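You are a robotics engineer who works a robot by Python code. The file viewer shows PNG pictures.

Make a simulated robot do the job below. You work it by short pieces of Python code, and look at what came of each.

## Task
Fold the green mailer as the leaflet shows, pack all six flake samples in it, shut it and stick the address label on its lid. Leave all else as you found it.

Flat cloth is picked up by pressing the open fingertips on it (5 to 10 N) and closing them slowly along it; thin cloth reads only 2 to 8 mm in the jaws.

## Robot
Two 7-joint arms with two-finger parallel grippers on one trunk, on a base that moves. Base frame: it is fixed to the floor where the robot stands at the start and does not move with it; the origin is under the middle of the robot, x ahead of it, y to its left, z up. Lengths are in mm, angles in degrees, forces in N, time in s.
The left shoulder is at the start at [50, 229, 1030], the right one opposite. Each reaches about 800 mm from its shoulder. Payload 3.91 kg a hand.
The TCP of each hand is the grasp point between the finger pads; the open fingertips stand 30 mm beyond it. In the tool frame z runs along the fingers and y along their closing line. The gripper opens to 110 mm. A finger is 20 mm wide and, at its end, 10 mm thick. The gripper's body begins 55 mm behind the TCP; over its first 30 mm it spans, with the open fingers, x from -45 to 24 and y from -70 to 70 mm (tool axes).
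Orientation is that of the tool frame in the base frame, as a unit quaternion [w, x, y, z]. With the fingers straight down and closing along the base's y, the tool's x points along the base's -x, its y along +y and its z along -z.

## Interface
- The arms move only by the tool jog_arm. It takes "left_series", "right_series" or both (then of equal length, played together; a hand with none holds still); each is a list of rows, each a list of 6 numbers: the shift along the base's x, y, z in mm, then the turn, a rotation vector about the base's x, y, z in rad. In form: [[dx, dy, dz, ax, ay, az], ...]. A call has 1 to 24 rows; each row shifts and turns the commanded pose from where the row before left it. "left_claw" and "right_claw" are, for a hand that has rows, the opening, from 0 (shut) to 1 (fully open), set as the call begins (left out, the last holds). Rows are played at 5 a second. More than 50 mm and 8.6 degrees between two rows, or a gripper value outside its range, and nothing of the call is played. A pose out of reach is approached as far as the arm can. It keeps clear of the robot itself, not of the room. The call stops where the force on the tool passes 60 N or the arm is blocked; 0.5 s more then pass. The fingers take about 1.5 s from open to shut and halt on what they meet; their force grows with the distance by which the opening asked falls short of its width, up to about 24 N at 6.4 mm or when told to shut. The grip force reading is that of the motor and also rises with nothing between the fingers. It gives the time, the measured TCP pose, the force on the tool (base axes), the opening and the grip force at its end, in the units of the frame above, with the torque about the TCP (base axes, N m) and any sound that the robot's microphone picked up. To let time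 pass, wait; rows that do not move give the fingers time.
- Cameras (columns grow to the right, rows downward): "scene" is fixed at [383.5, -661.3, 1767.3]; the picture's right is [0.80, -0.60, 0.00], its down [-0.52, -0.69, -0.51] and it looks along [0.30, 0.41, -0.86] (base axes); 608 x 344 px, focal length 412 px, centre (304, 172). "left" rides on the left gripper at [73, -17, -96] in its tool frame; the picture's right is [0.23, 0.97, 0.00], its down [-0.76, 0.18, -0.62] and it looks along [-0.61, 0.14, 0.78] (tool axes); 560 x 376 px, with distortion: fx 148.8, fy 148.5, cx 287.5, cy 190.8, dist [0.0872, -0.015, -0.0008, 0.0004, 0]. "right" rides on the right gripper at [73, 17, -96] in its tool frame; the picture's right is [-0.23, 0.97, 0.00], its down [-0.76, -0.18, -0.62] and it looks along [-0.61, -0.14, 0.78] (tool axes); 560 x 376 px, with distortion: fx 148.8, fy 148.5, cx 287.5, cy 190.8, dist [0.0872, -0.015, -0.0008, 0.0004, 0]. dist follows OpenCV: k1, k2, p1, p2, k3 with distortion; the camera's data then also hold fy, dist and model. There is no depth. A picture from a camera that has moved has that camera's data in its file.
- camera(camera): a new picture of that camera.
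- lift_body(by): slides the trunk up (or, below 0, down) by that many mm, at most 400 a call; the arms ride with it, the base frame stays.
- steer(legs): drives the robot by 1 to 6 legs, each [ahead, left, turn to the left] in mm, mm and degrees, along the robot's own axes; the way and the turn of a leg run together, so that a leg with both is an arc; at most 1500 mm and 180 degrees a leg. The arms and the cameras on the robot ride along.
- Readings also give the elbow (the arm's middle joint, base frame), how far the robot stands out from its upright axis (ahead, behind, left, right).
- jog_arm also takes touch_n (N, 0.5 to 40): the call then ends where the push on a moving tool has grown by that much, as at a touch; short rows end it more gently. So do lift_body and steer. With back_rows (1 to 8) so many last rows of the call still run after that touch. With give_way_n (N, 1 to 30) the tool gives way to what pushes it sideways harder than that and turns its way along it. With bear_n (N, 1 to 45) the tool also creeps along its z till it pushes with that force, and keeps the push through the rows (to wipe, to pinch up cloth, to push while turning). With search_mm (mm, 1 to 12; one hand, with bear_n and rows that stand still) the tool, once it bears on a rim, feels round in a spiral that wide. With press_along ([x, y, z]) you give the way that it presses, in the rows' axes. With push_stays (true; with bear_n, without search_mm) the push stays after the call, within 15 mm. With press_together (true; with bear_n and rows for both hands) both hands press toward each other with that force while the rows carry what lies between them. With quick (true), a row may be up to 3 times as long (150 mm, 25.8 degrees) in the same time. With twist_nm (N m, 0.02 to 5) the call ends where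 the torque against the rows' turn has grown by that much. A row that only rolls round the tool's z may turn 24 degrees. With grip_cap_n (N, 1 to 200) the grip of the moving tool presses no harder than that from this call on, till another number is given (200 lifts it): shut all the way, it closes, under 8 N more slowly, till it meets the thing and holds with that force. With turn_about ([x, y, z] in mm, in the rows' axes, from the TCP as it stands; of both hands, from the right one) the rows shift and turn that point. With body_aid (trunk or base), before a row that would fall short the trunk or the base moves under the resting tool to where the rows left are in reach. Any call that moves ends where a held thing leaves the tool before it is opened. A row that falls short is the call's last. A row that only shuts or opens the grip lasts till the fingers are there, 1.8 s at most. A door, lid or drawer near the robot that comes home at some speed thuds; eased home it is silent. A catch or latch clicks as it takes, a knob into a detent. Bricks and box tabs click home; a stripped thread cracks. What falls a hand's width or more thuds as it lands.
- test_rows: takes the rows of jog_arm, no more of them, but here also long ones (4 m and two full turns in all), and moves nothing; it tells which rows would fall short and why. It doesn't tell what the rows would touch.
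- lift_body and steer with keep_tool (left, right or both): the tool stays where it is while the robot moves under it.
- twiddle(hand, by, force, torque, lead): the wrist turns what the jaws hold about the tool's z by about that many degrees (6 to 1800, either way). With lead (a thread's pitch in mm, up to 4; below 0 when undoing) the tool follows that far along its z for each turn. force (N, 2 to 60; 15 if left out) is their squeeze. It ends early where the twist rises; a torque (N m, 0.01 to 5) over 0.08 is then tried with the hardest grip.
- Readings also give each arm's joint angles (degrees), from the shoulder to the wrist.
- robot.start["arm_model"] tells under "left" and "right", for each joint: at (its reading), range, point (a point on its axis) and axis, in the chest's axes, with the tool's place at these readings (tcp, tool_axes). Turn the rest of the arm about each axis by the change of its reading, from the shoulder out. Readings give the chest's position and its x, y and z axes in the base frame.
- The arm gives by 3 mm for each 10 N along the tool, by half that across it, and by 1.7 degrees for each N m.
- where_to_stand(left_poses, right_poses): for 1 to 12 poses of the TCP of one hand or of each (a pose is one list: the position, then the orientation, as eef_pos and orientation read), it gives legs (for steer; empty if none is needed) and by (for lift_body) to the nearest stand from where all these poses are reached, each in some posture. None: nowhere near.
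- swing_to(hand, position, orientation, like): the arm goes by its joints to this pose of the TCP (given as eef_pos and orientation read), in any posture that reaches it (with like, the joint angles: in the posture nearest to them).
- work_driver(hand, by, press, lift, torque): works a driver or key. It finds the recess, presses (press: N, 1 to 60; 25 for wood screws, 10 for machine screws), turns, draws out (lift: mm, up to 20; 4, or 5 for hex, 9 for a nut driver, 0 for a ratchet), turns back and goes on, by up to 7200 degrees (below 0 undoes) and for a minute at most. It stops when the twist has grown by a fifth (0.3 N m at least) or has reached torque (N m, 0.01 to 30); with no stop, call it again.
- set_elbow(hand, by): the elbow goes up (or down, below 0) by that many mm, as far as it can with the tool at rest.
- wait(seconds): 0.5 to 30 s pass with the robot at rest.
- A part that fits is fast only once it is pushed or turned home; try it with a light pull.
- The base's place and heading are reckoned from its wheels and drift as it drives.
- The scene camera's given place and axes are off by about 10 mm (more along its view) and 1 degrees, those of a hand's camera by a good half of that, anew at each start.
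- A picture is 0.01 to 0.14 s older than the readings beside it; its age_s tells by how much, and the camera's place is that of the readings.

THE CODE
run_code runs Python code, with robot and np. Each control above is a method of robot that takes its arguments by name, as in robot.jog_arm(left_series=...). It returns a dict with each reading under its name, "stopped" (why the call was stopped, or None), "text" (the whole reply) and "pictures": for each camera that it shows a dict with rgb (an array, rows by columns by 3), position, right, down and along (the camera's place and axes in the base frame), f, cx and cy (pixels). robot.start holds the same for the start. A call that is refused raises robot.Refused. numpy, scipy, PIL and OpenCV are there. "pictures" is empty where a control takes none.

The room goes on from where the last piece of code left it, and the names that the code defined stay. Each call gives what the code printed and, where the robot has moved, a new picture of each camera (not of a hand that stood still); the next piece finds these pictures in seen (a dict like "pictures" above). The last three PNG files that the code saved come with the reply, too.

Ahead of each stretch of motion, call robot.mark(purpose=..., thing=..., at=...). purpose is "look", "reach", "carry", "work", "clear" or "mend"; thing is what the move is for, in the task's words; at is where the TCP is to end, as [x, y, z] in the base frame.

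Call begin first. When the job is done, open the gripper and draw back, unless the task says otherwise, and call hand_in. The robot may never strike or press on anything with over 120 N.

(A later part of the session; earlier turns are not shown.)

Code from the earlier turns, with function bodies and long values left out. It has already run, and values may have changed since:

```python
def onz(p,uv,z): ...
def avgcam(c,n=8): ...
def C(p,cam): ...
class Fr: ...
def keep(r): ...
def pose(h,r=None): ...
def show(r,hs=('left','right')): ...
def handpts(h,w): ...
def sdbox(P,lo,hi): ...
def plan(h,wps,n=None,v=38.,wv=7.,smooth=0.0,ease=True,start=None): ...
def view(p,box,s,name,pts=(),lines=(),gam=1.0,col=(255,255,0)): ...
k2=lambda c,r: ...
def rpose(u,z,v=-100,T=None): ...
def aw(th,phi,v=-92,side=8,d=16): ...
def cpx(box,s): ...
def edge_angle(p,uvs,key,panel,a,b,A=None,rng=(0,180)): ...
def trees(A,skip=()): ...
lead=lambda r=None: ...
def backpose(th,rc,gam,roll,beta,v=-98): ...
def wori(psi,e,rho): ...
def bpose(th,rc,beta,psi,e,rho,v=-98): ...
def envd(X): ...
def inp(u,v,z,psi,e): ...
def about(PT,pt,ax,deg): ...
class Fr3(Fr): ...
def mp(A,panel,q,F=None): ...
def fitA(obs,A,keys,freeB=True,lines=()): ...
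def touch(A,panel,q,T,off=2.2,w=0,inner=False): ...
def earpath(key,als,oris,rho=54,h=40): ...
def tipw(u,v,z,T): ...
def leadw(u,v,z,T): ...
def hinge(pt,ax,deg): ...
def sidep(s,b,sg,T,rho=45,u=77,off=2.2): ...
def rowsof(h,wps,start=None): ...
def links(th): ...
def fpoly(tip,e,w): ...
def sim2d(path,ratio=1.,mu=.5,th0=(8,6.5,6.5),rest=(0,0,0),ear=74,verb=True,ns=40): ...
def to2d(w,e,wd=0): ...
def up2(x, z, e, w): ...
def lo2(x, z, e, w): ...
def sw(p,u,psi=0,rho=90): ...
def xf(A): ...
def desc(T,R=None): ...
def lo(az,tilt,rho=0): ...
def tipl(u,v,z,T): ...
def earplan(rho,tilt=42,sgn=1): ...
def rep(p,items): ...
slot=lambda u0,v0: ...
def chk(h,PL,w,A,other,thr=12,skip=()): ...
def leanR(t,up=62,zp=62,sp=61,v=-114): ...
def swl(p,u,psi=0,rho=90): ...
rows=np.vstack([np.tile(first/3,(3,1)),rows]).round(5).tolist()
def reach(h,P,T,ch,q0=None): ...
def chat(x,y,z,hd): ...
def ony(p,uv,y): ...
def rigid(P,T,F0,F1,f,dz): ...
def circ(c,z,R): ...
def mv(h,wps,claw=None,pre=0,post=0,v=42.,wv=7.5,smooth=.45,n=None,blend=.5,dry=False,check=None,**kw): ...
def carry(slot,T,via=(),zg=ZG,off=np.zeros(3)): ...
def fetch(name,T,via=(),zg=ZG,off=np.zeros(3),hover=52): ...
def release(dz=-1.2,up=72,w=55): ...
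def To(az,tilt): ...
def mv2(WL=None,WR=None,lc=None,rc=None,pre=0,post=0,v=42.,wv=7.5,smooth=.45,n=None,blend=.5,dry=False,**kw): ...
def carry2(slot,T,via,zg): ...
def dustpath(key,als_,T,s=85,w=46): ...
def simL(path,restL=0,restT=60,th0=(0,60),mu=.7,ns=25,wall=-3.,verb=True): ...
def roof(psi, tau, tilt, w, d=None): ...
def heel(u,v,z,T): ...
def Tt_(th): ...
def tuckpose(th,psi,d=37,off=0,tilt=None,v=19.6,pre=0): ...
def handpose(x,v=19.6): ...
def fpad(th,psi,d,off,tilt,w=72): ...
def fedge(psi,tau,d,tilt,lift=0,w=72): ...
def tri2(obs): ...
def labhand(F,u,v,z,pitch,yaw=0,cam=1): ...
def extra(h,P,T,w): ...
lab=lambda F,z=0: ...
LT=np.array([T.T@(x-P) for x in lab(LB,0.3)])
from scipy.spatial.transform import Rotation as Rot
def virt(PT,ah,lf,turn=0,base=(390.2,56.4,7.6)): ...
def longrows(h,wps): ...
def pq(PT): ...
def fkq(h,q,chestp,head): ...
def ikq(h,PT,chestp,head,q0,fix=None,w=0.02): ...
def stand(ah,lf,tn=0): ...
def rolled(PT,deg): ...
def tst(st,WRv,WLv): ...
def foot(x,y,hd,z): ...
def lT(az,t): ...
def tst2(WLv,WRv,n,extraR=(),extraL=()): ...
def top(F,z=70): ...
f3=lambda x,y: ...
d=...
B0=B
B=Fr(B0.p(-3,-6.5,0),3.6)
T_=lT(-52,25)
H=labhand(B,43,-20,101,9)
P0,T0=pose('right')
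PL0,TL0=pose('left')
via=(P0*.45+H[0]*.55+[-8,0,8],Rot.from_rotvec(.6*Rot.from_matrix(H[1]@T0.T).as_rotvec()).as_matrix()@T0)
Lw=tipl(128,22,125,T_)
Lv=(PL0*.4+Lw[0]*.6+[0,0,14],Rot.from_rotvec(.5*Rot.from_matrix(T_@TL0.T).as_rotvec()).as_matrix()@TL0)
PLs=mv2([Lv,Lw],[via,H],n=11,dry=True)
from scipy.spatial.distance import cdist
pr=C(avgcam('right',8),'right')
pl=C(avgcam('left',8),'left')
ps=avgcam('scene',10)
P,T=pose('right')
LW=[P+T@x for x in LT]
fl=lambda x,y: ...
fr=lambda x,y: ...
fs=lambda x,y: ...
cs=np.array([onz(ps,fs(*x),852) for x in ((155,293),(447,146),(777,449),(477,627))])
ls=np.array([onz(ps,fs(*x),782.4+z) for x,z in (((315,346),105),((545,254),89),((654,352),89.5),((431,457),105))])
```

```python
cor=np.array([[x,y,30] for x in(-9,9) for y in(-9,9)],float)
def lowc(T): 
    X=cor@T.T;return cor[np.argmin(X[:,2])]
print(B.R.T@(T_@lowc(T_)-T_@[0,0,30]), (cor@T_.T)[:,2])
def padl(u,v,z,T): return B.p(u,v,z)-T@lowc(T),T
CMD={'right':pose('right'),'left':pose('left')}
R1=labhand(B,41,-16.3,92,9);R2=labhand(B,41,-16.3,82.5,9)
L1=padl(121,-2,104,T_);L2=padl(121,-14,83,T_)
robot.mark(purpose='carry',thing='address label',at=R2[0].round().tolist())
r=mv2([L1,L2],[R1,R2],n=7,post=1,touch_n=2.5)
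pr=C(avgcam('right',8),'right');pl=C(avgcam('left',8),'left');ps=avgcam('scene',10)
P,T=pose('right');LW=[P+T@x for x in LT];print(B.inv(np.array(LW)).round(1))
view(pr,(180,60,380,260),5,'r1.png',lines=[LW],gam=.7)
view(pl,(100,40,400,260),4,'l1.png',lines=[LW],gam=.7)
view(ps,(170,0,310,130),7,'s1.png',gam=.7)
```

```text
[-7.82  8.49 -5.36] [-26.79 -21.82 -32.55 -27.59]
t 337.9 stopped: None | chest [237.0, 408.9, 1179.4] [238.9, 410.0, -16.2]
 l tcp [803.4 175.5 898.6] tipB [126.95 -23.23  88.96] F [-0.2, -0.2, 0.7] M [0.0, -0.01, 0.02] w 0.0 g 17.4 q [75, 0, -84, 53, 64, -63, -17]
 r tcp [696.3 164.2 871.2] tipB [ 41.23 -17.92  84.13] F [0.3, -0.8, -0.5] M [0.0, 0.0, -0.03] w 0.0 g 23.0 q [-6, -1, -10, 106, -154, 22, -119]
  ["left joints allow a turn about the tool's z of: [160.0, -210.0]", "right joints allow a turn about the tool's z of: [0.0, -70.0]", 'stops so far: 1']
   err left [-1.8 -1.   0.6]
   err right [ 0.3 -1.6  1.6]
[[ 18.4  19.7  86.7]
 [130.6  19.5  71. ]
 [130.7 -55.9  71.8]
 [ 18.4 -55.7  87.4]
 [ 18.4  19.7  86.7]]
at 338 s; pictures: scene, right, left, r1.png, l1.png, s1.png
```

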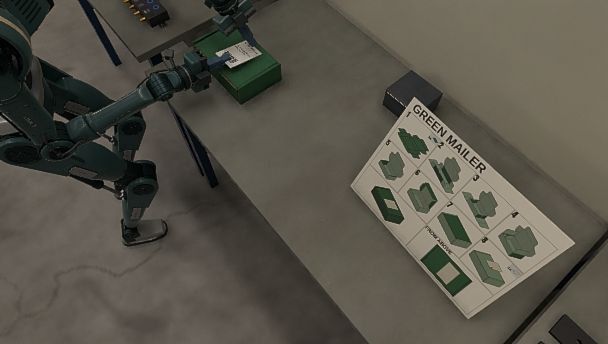

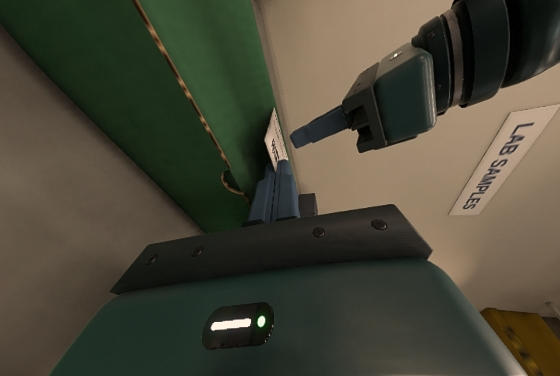

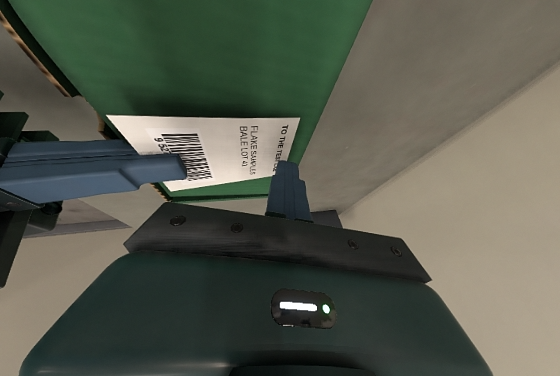

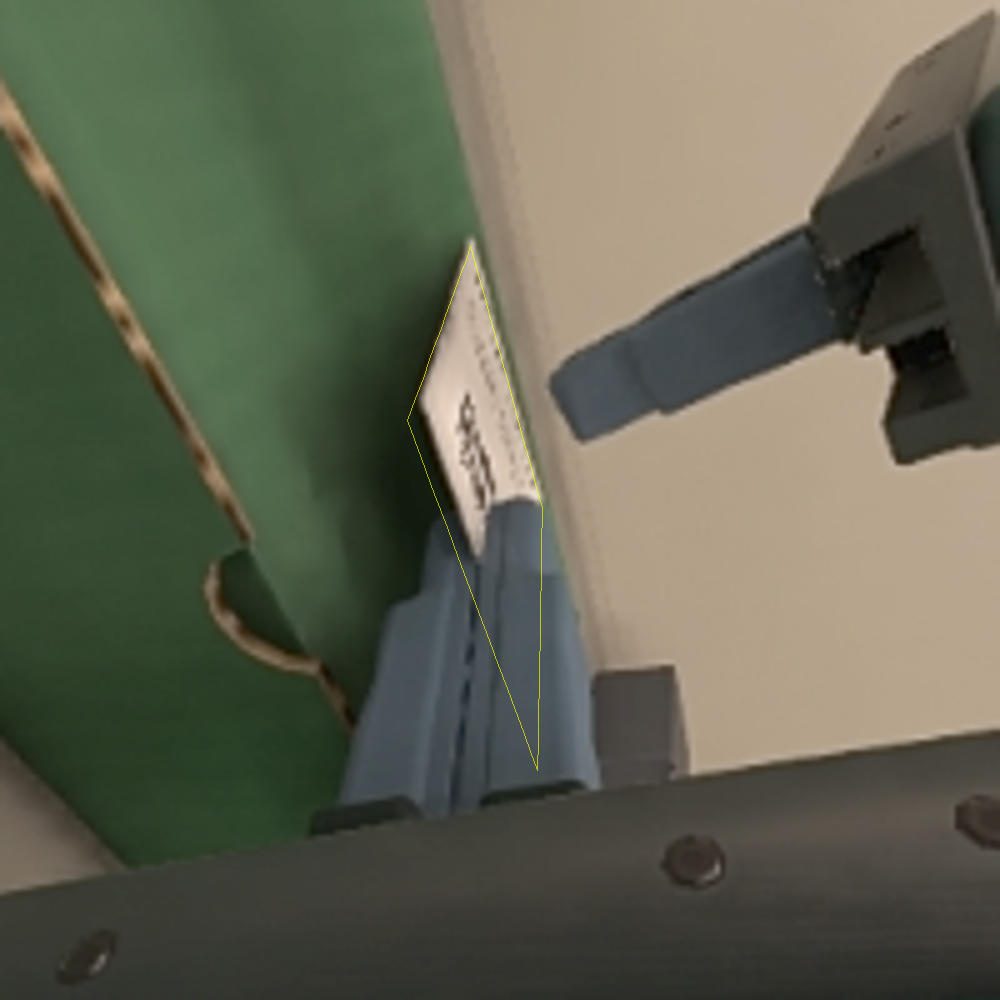

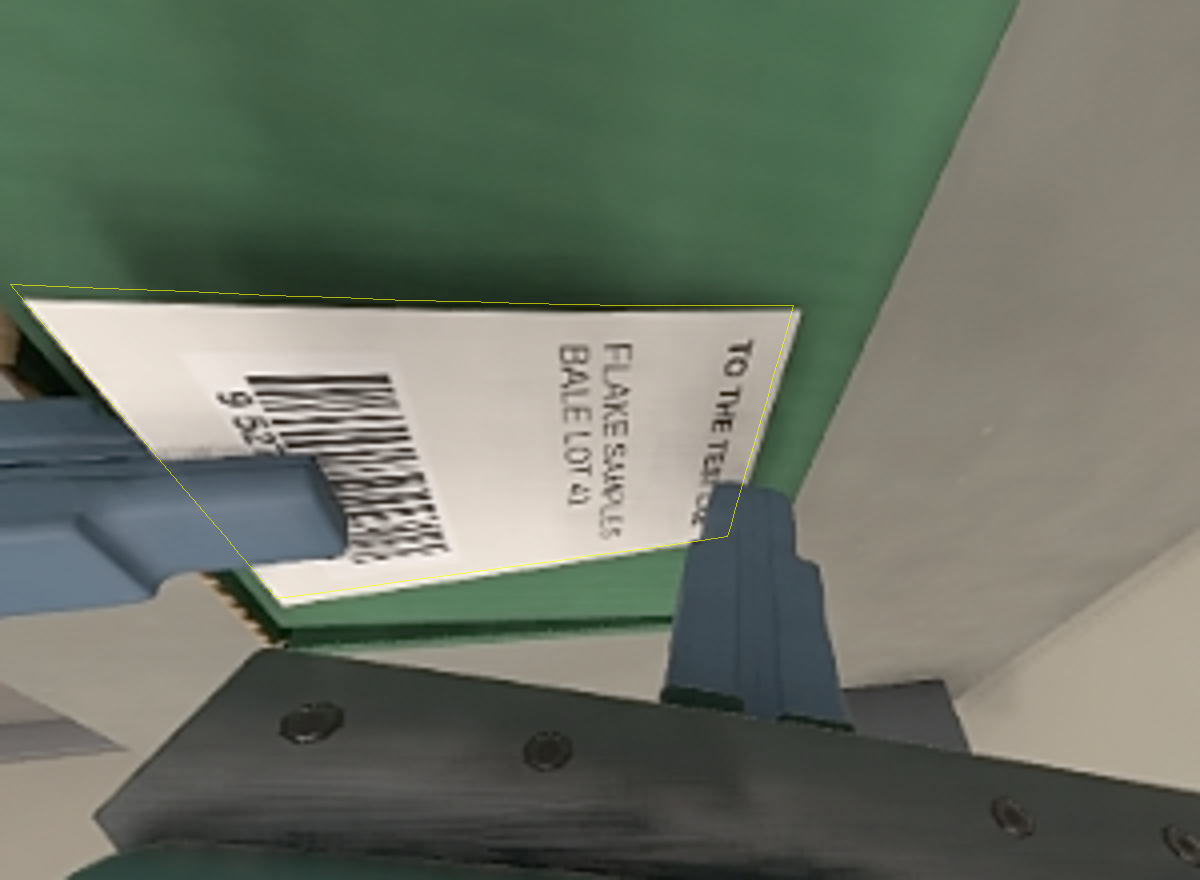

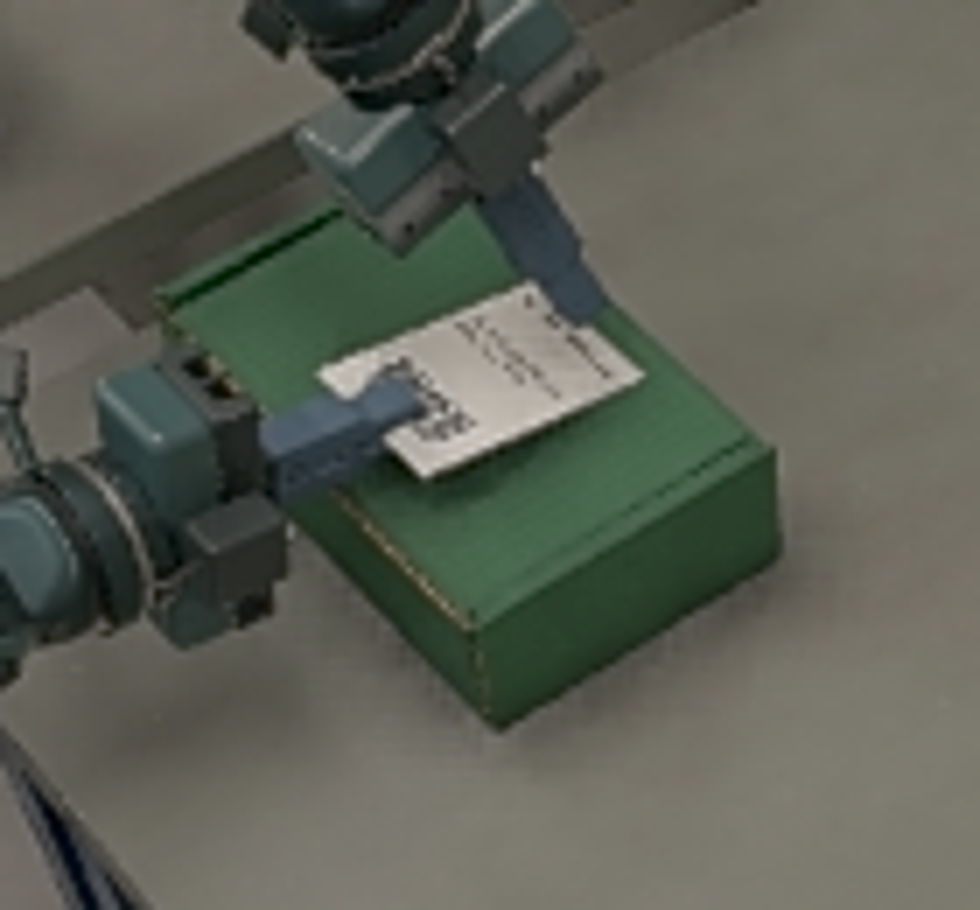

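```python
fl=lambda x,y:((x+.5)/4+100-.5,(y+.5)/4+40-.5);fr=lambda x,y:((x+.5)/5+180-.5,(y+.5)/5+60-.5)
for nm,a,b in (('nl',(24,299),(419,393)),('fl',(801,310),(471,238)),('nl model',(11,285),(408,420))):
    X,e=tri2([(pl,fl(*a)),(pr,fr(*b))]);print(nm,B.inv(X).round(1),e)
view(pr,(245,95,305,185),12,'r1.png',gam=.6)
view(pl,(90,100,320,200),5,'l1.png',gam=.6)
print(r['text'][-400:])
```

```text
nl [21.  21.2 89.5] [1.2, 1.2]
fl [132.2  20.   71.8] [0.8, 0.8]
nl model [18.6 19.6 86.8] [0.0, 0.0]
91.0, 869.3]
left joints allow a turn about the tool's z of: [160.0, -210.0]
right joints allow a turn about the tool's z of: [0.0, -70.0]
trunk travel left (down, up): [-399.0, 104.0]
robot x, y, heading: [238.9, 410.0, -16.2]
stands out: [647.0, 295.0, 295.0, 295.0]
chest position: [237.0, 408.9, 1179.4]
chest axes: [[0.9598, -0.2807, 0.0], [0.2807, 0.9598, 0.0], [0.0, 0.0, 1.0]]
stops so far: 1
at 338 s; pictures: r1.png, l1.png
```

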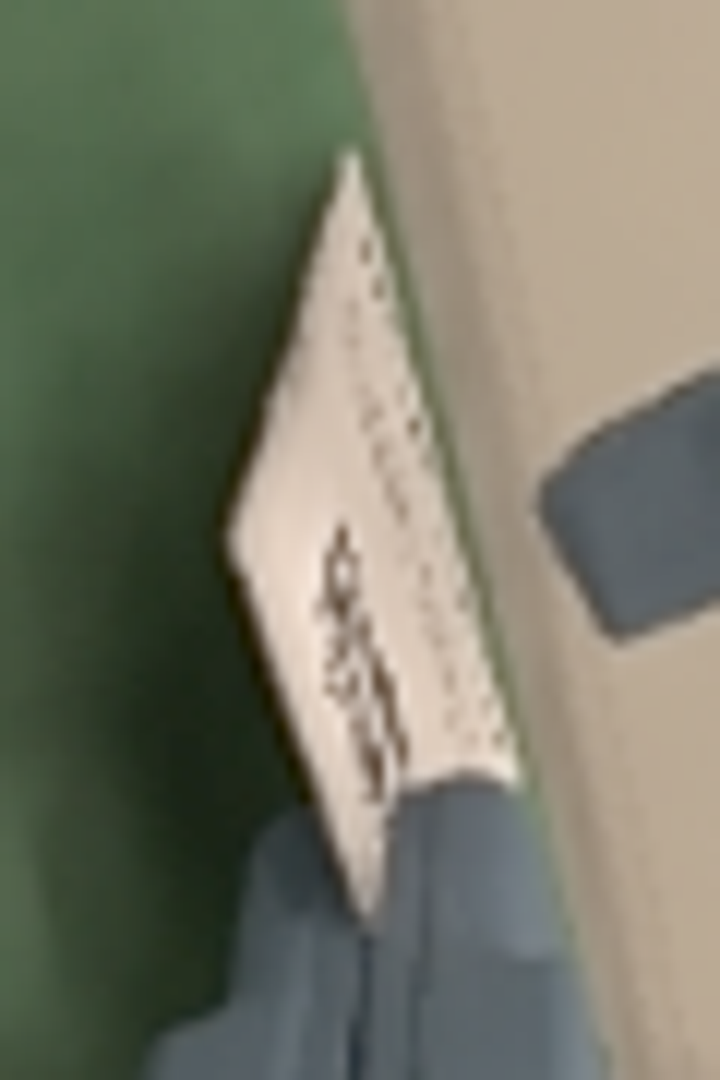

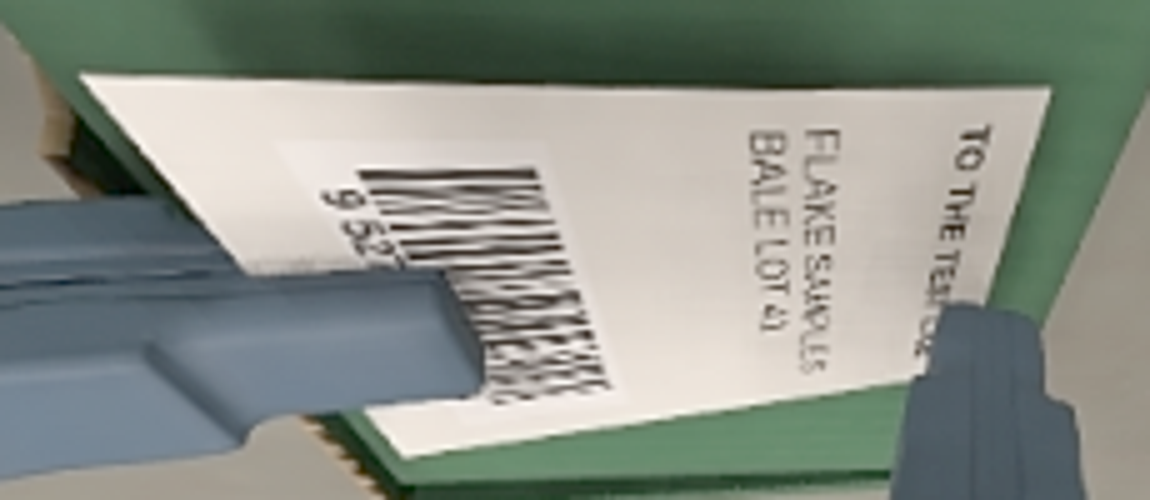

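```python
P,T=pose('left');d=B.d(2.5,0,0) if True else None
robot.mark(purpose='work',thing='address label',at=(P+[2,0,-13]).round().tolist())
rows=[list(np.array(d)*.5)+[0,0,0]]*2+[[0]*6]*6
r=keep(robot.jog_arm(left_series=np.round(rows,3).tolist(),bear_n=5,press_along=[0,0,-1],push_stays=True));show(r,['left','right'])
P,T=pose('left');print(B.inv(P+T@lowc(T_)))
pr=C(avgcam('right',6),'right');pl=C(avgcam('left',6),'left')
view(pr,(180,60,380,260),5,'r1.png',gam=.7)
view(pl,(80,40,380,260),4,'l1.png',gam=.7)
```

```text
Traceback (most recent call last):
  File "code195", line 1, in <module>
    P,T=pose('left');d=B.d(2.5,0,0) if True else None
                       ~~~^^^^^^^^^
TypeError: Fr.d() takes 2 positional arguments but 4 were given
at 338 s; pictures: none, as the robot has not moved
```

```python
P,T=pose('left');d=B.R@np.array([2.5,0,0])
robot.mark(purpose='work',thing='address label',at=(P+[2,0,-13]).round().tolist())
rows=[list(np.array(d)*.5)+[0,0,0]]*2+[[0]*6]*6
r=keep(robot.jog_arm(left_series=np.round(rows,3).tolist(),bear_n=5,press_along=[0,0,-1],push_stays=True));show(r,['left','right'])
P,T=pose('left');print(B.inv(P+T@lowc(T_)))
pr=C(avgcam('right',6),'right');pl=C(avgcam('left',6),'left')
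view(pr,(180,60,380,260),5,'r1.png',gam=.7)
view(pl,(80,40,380,260),4,'l1.png',gam=.7)
```

```text
t 339.6 stopped: None | chest [236.7, 409.1, 1179.4] [238.9, 410.1, -16.2]
 l tcp [806.3 175.3 885.9] tipB [129.91 -23.69  76.31] F [-0.4, 0.6, 4.1] M [0.04, -0.02, -0.05] w 0.0 g 17.3 q [73, -1, -84, 51, 64, -61, -18]
 r tcp [696.4 165.4 871.2] tipB [ 41.41 -16.78  84.13] F [0.4, -0.3, -1.9] M [-0.06, 0.18, -0.01] w 0.0 g 22.4 q [-6, -1, -10, 105, -154, 22, -118]
  ["left joints allow a turn about the tool's z of: [150.0, -210.0]", 'stops so far: 1']
[122.07 -15.21  70.95]
at 340 s; pictures: scene, left, r1.png, l1.png
```

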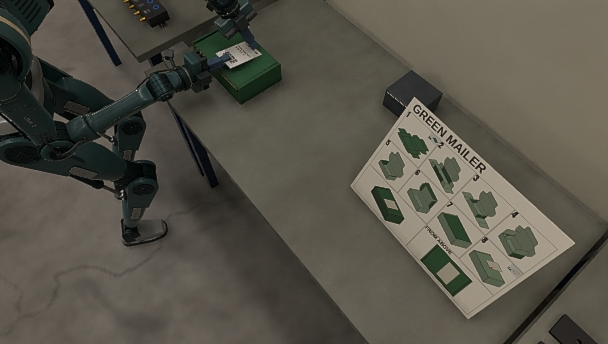

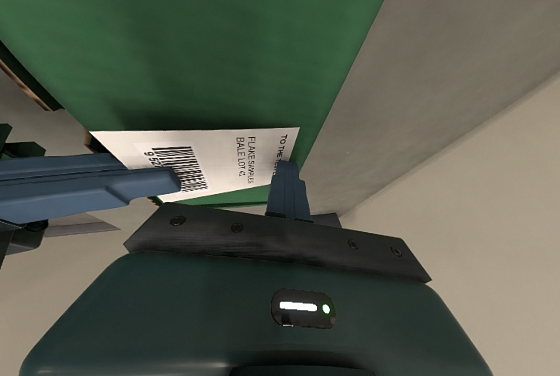

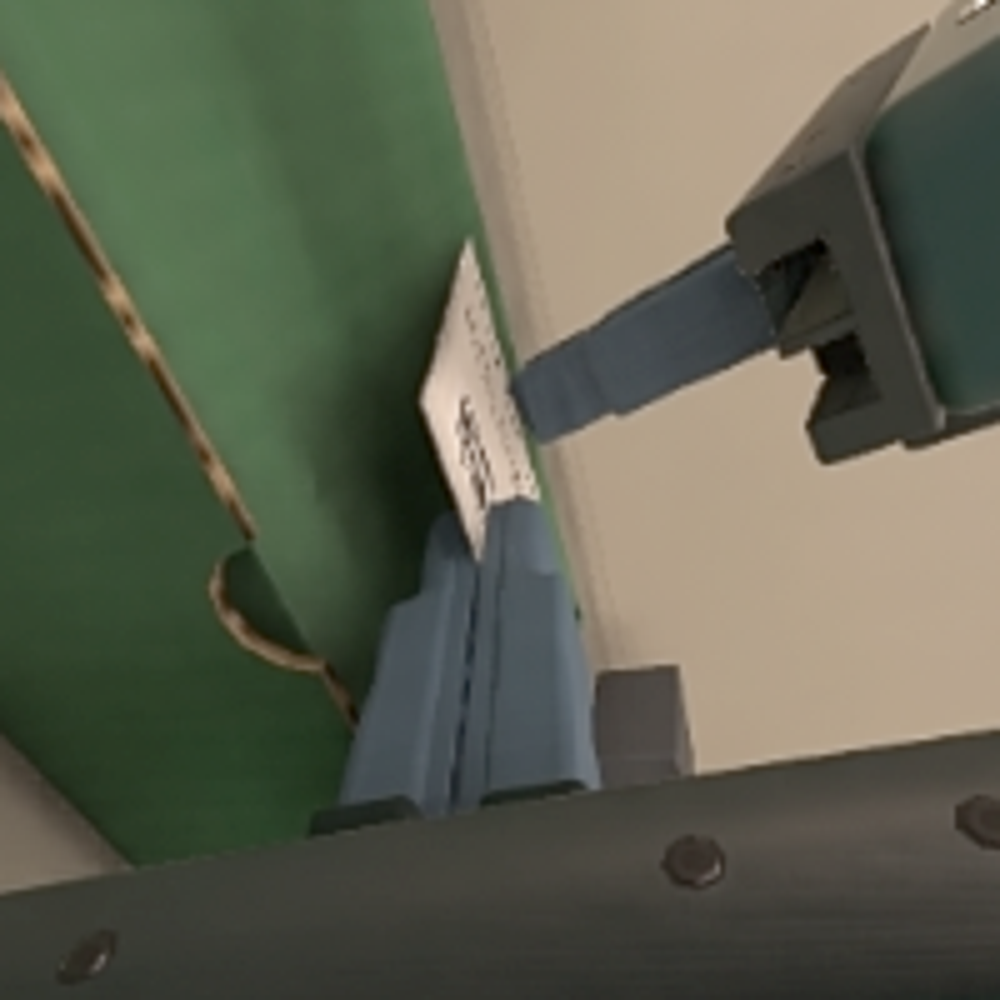

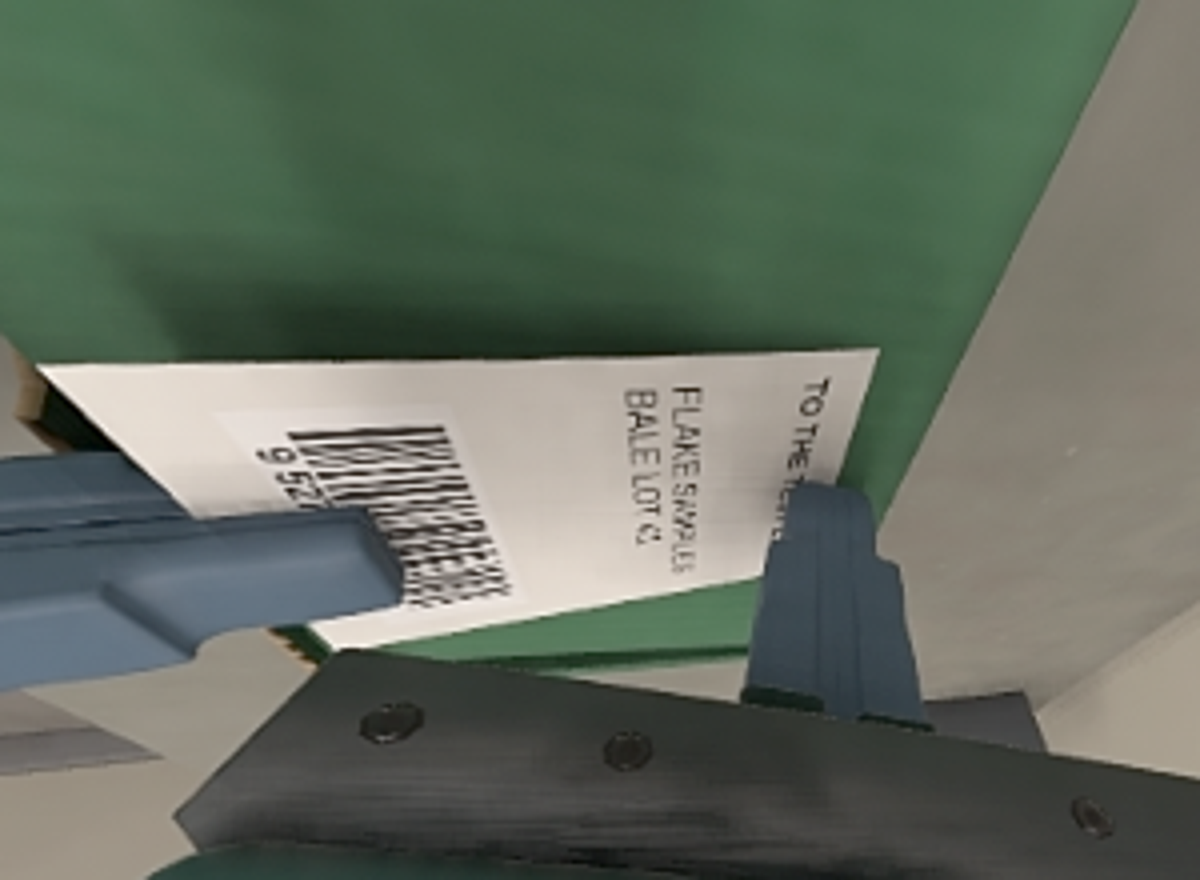

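```python
CMD['right']=pose('right');P,T=pose('right')
z=T[:,2]
W=[(P+[0,0,1.5],T),(P+[0,0,1.5]-z*16,T),(P+[0,0,1.5]-z*34,T),(P+[0,0,4]-z*54,T),labhand(B,-25,-70,108,8,-6),labhand(B,-40,-170,130,6,-16)]
rows=rowsof('right',W[:4]);a=np.array(rows)
# finer steps: open first, ease out, then away
seq=[a[0],np.zeros(6),a[1]*.4,a[1]*.6,a[2]*.5,a[2]*.5,a[3]]
rest=plan('right',W[4:],6,42,7.5,.45,True,W[3])[0]
rows=np.vstack([seq,rest]).round(4)
print(np.linalg.norm(rows[:,:3],axis=1).round(),robot.test_rows(right_series=rows.tolist())['text'][:200])
robot.mark(purpose='clear',thing='address label',at=W[-1][0].round().tolist())
r=keep(robot.jog_arm(right_series=rows.tolist(),right_claw=7/110));show(r,['left','right']);CMD['right']=pose('right')
pr=C(avgcam('right',6),'right');pl=C(avgcam('left',6),'left');ps=avgcam('scene',10)
view(pl,(80,40,380,260),4,'l1.png',gam=.7,lines=[lab(Fr(B.p(20,-17,69),3.6))])
view(pr,(100,0,400,260),4,'r1.png',gam=.7)
view(ps,(170,0,310,130),7,'s1.png',gam=.7)
```

```text
[ 2.  0.  6. 10.  9.  9. 21. 15. 30. 30. 30. 30. 15.] every row is in reach
t 342.6 stopped: None | chest [236.6, 409.1, 1179.2] [238.9, 410.1, -16.2]
 l tcp [805.7 176.1 883.8] tipB [129.44 -22.85  74.23] F [0.7, 0.4, 3.6] M [-0.02, 0.0, -0.01] w 0.0 g 17.7 q [73, -1, -84, 51, 63, -61, -18]
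 r tcp [625.9  14.4 918.3] tipB [ -39.31 -170.93  132.82] F [-0.2, 0.4, -0.3] M [0.0, 0.03, 0.05] w 7.9 g 0.0 q [-12, 2, 9, 118, -147, 25, -119]
  ["right joints allow a turn about the tool's z of: [10.0, -70.0]", 'stops so far: 1']
at 343 s; pictures: scene, right, l1.png, r1.png, s1.png
```

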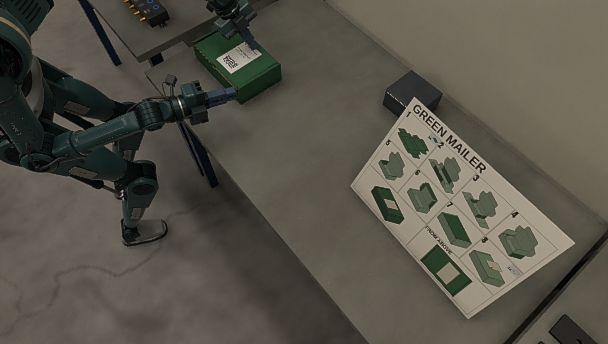

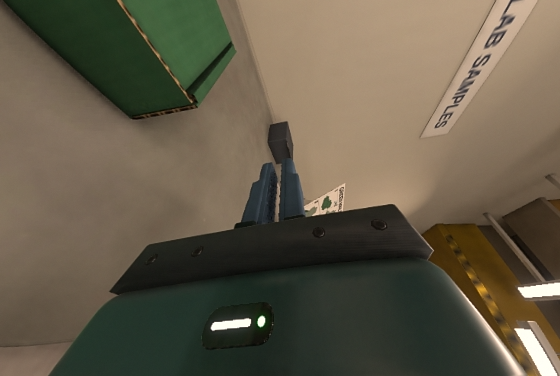

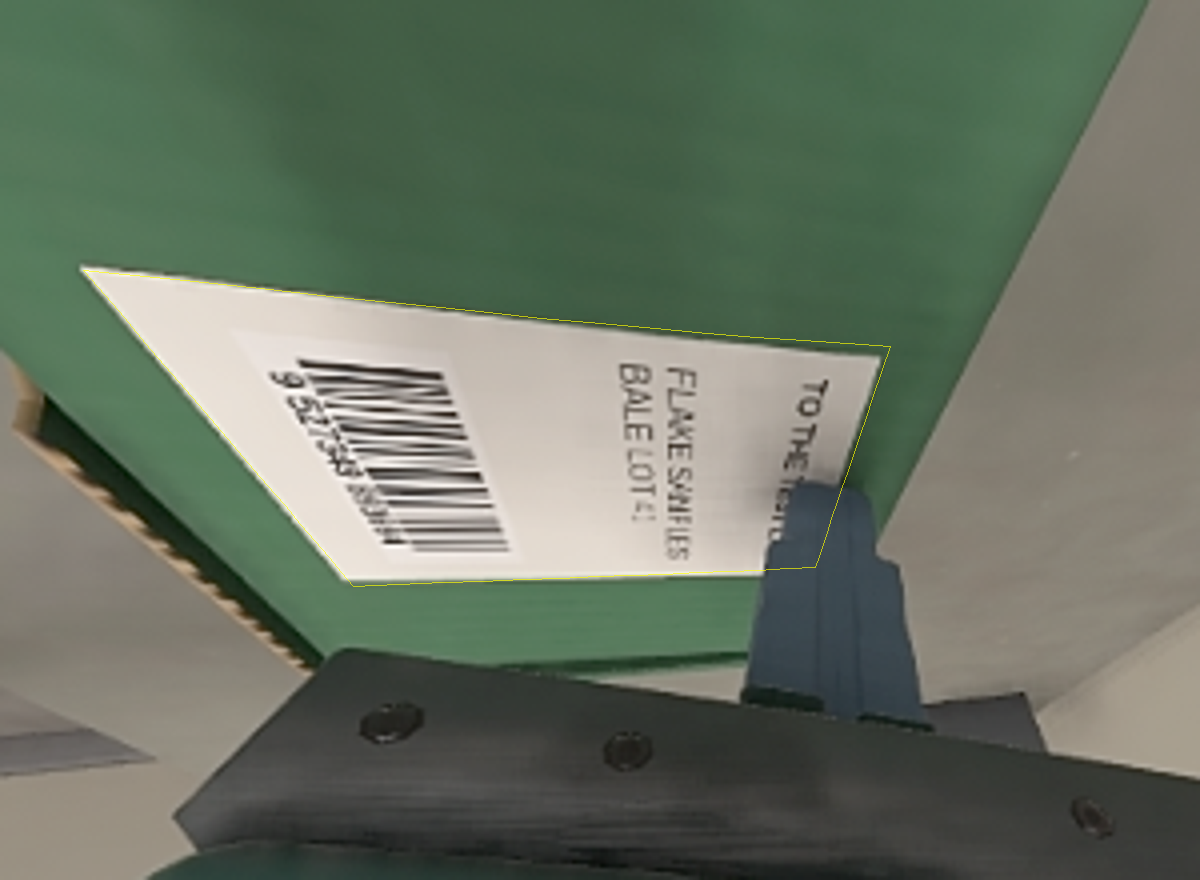

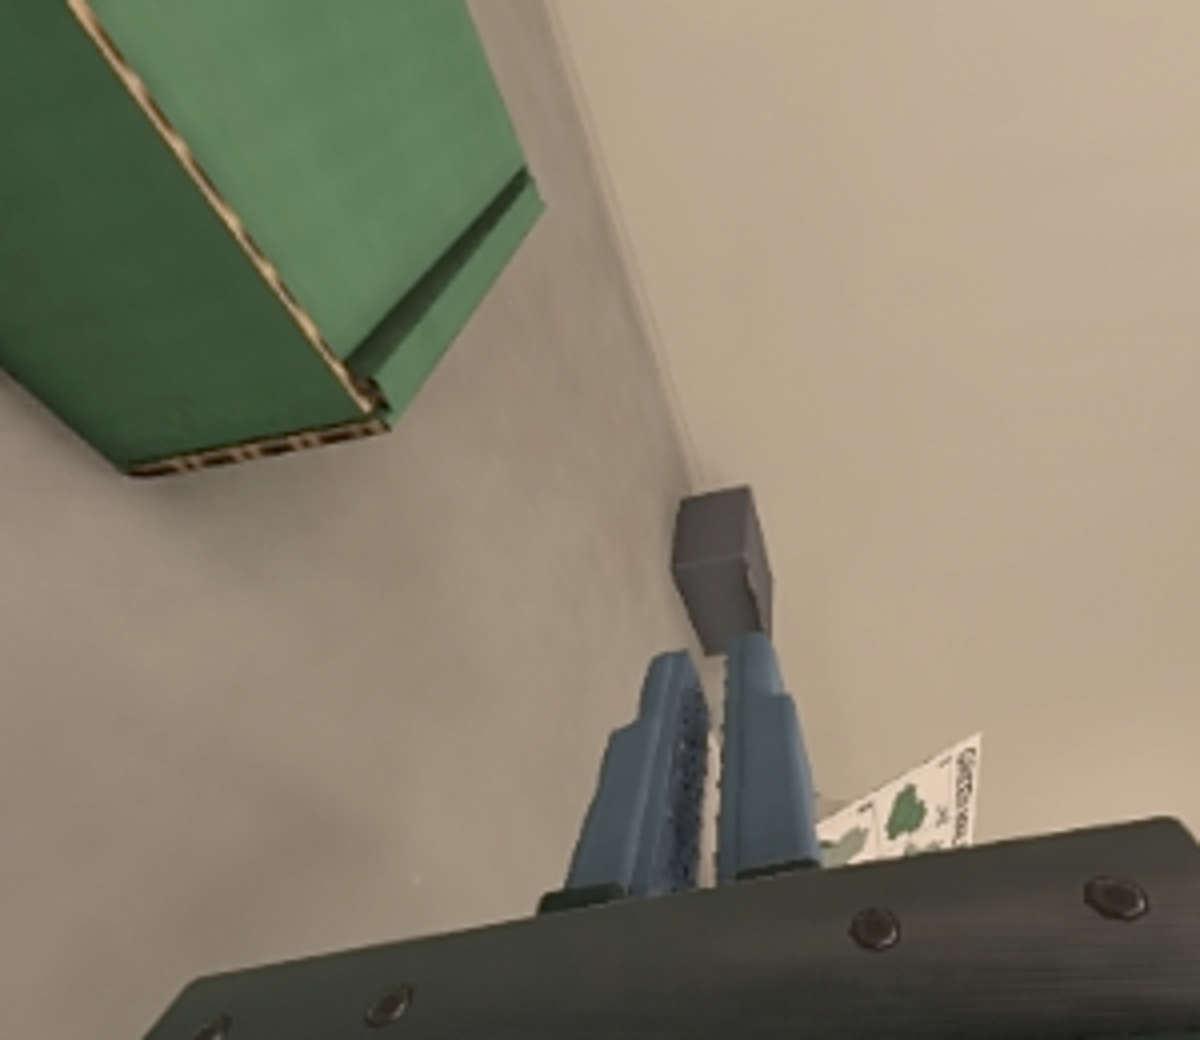

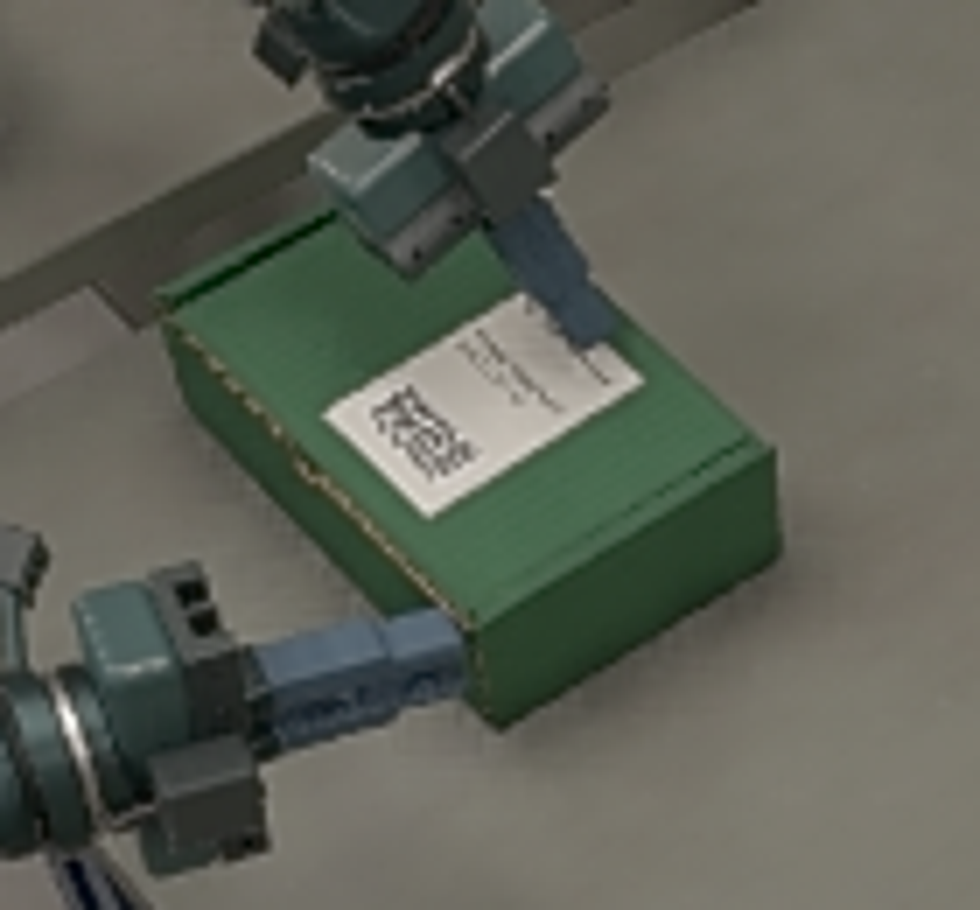

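```python
P,T=pose('left');d=B.R@np.array([-5.,0,0])
robot.mark(purpose='work',thing='address label',at=(P+d*3).round().tolist())
rows=[[0]*6]*6+[list(d)+[0,0,0]]*3+[[0]*6]
r=keep(robot.jog_arm(left_series=np.round(rows,3).tolist(),bear_n=10,press_along=[0,0,-1],push_stays=True));show(r,['left'])
P,T=pose('left');print(B.inv(P+T@lowc(T_)))
pr=C(avgcam('right',6),'right');pl=C(avgcam('left',6),'left');ps=avgcam('scene',10)
view(pl,(80,40,380,260),4,'l1.png',gam=.7,lines=[lab(Fr(B.p(20,-17,69),3.6))])
view(pr,(100,0,300,140),5,'r1.png',gam=.7)
view(ps,(170,0,310,130),7,'s1.png',gam=.7)
```

```text
t 344.9 stopped: None | chest [236.6, 409.3, 1179.2] [238.9, 410.0, -16.2]
 l tcp [793.1 174.9 882.9] tipB [116.99 -23.38  73.44] F [3.4, 0.3, 9.8] M [0.03, -0.12, 0.03] w 0.0 g 17.1 q [73, 0, -84, 55, 61, -62, -14]
  ["left joints allow a turn about the tool's z of: [160.0, -210.0]", 'stops so far: 1']
[109.18 -14.95  67.96]
at 345 s; pictures: scene, left, l1.png, r1.png, s1.png
```

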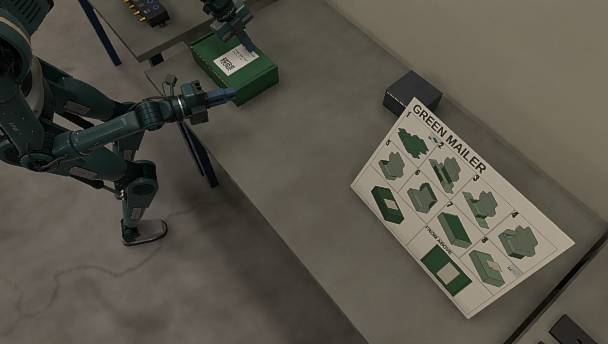

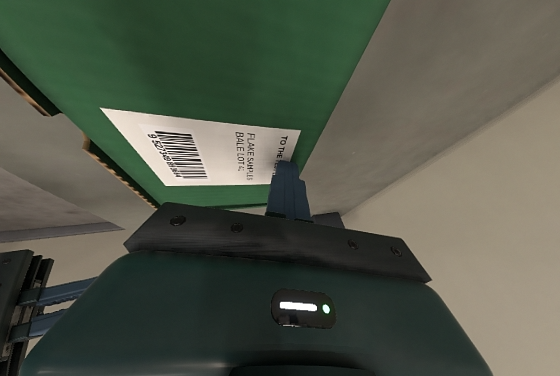

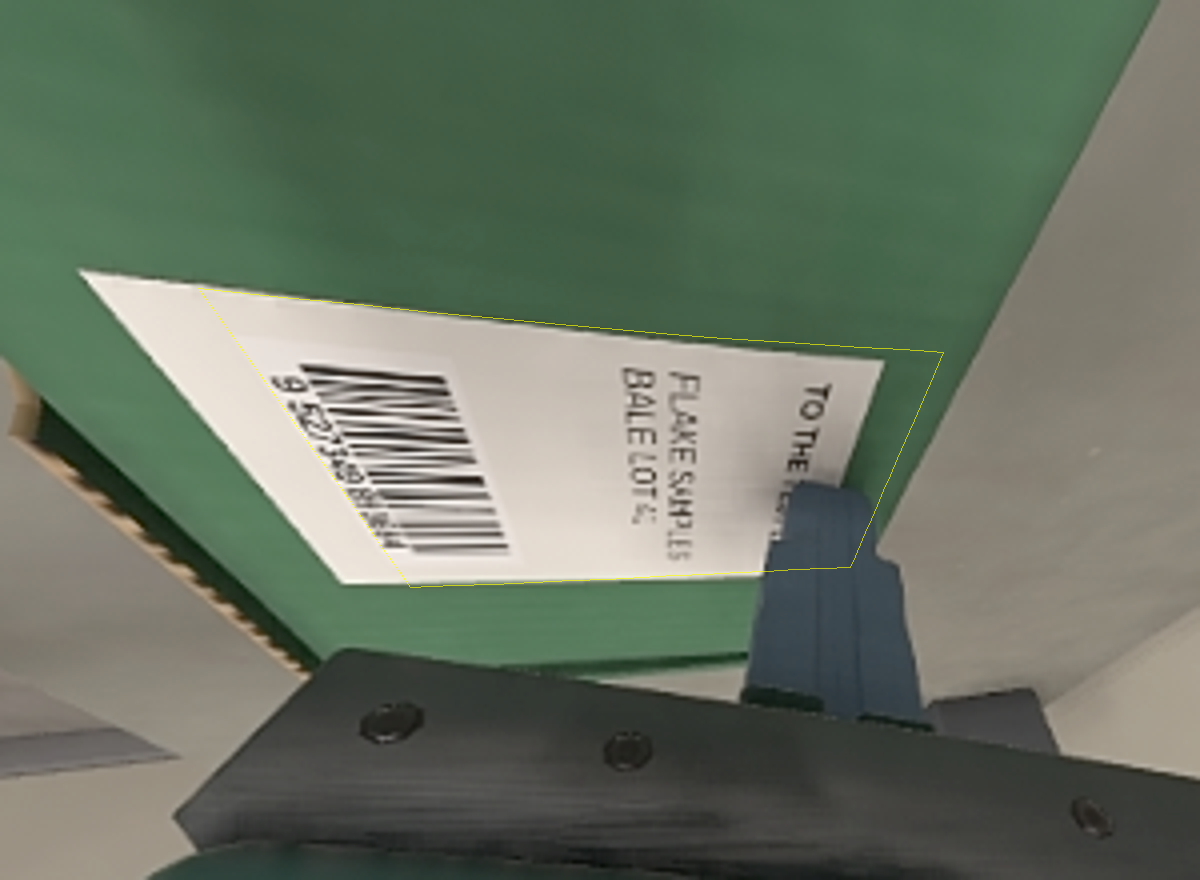

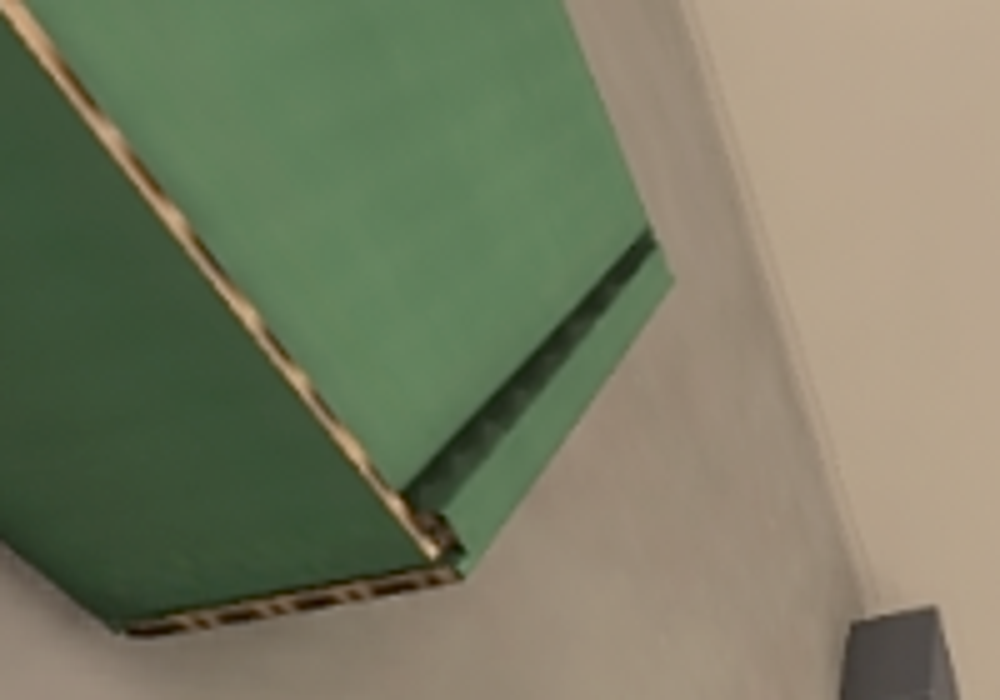

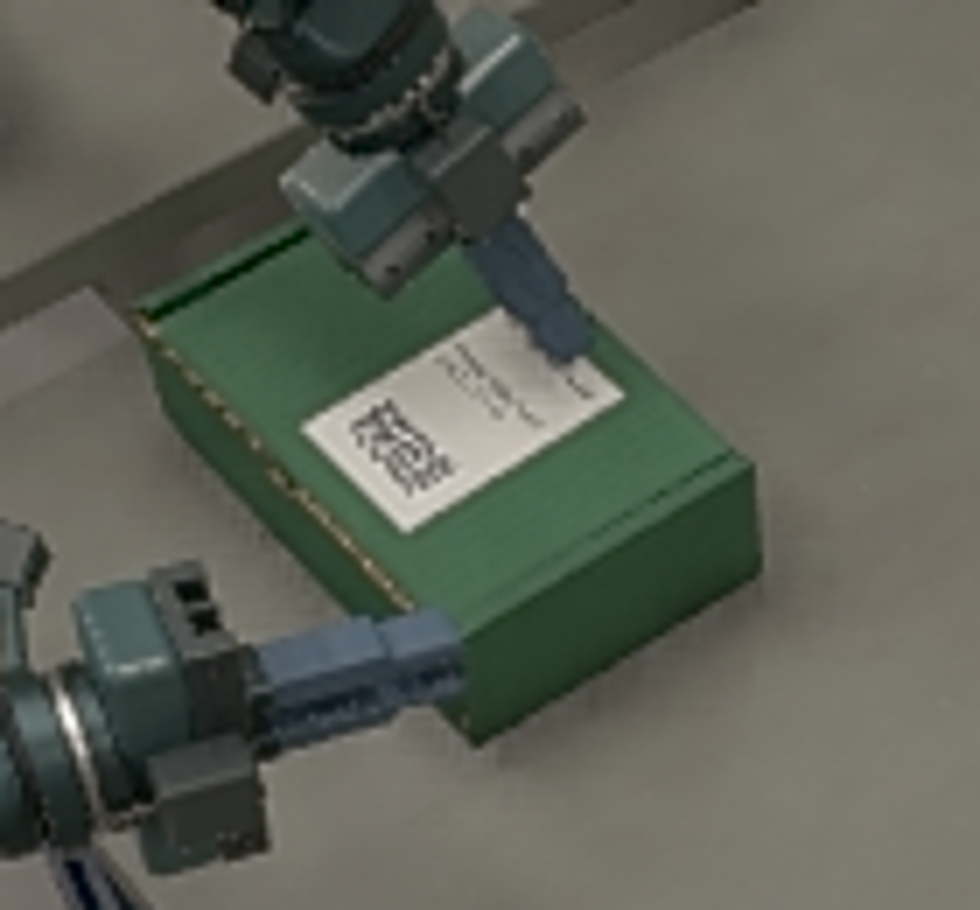

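```python
B=Fr(B.p(-12.5,0,0),3.6)
def dab(u,v,zl,F=10,hold=7):
    P,T=pose('left');G=padl(u,v,zl+2.5,T_)[0];d=G-P
    up=np.array([0,0,9.]);dxy=np.array([d[0],d[1],0]);n=2 if np.linalg.norm(dxy)<70 else 3
    rows=[up+dxy*.04]+[dxy*.86/n]*n+[dxy*.10+[0,0,d[2]-9+3.0]]
    rows=[list(x)+[0,0,0] for x in np.round(rows,2)]
    robot.mark(purpose='work',thing='address label',at=(G-[0,0,2.5]).round().tolist())
    r=keep(robot.jog_arm(left_series=rows));P,T=pose('left');print('over',B.inv(P+T@lowc(T_)).round(1),r['left_force'],r['stopped'])
    r=keep(robot.jog_arm(left_series=[[0]*6]*hold,bear_n=F,press_along=[0,0,-1]));show(r,['left'])
    P,T=pose('left');print('pressed',B.inv(P+T@lowc(T_)).round(1));return r
r=dab(76,-17,68,12,9)
pr=C(avgcam('right',6),'right');pl=C(avgcam('left',6),'left')
view(pl,(120,40,420,260),4,'l1.png',gam=.7,lines=[lab(Fr(B.p(19.5,-17,68.5),3.6))])
view(pr,(100,0,300,140),5,'r1.png',gam=.7)
```

```text
over [ 75.6 -17.9  68.3] [1.5, 0.7, 1.7] None
t 348.0 stopped: None | chest [234.9, 408.7, 1178.7] [238.9, 410.0, -16.2]
 l tcp [745.7 168.7 880.6] tipB [ 81.58 -26.48  71.03] F [0.4, 2.4, 11.8] M [0.04, 0.03, 0.01] w 0.0 g 17.4 q [71, 2, -86, 66, 57, -65, -4]
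  ["left joints allow a turn about the tool's z of: [170.0, -210.0]", 'stops so far: 1']
pressed [ 73.8 -18.   65.6]
at 348 s; pictures: scene, left, l1.png, r1.png
```

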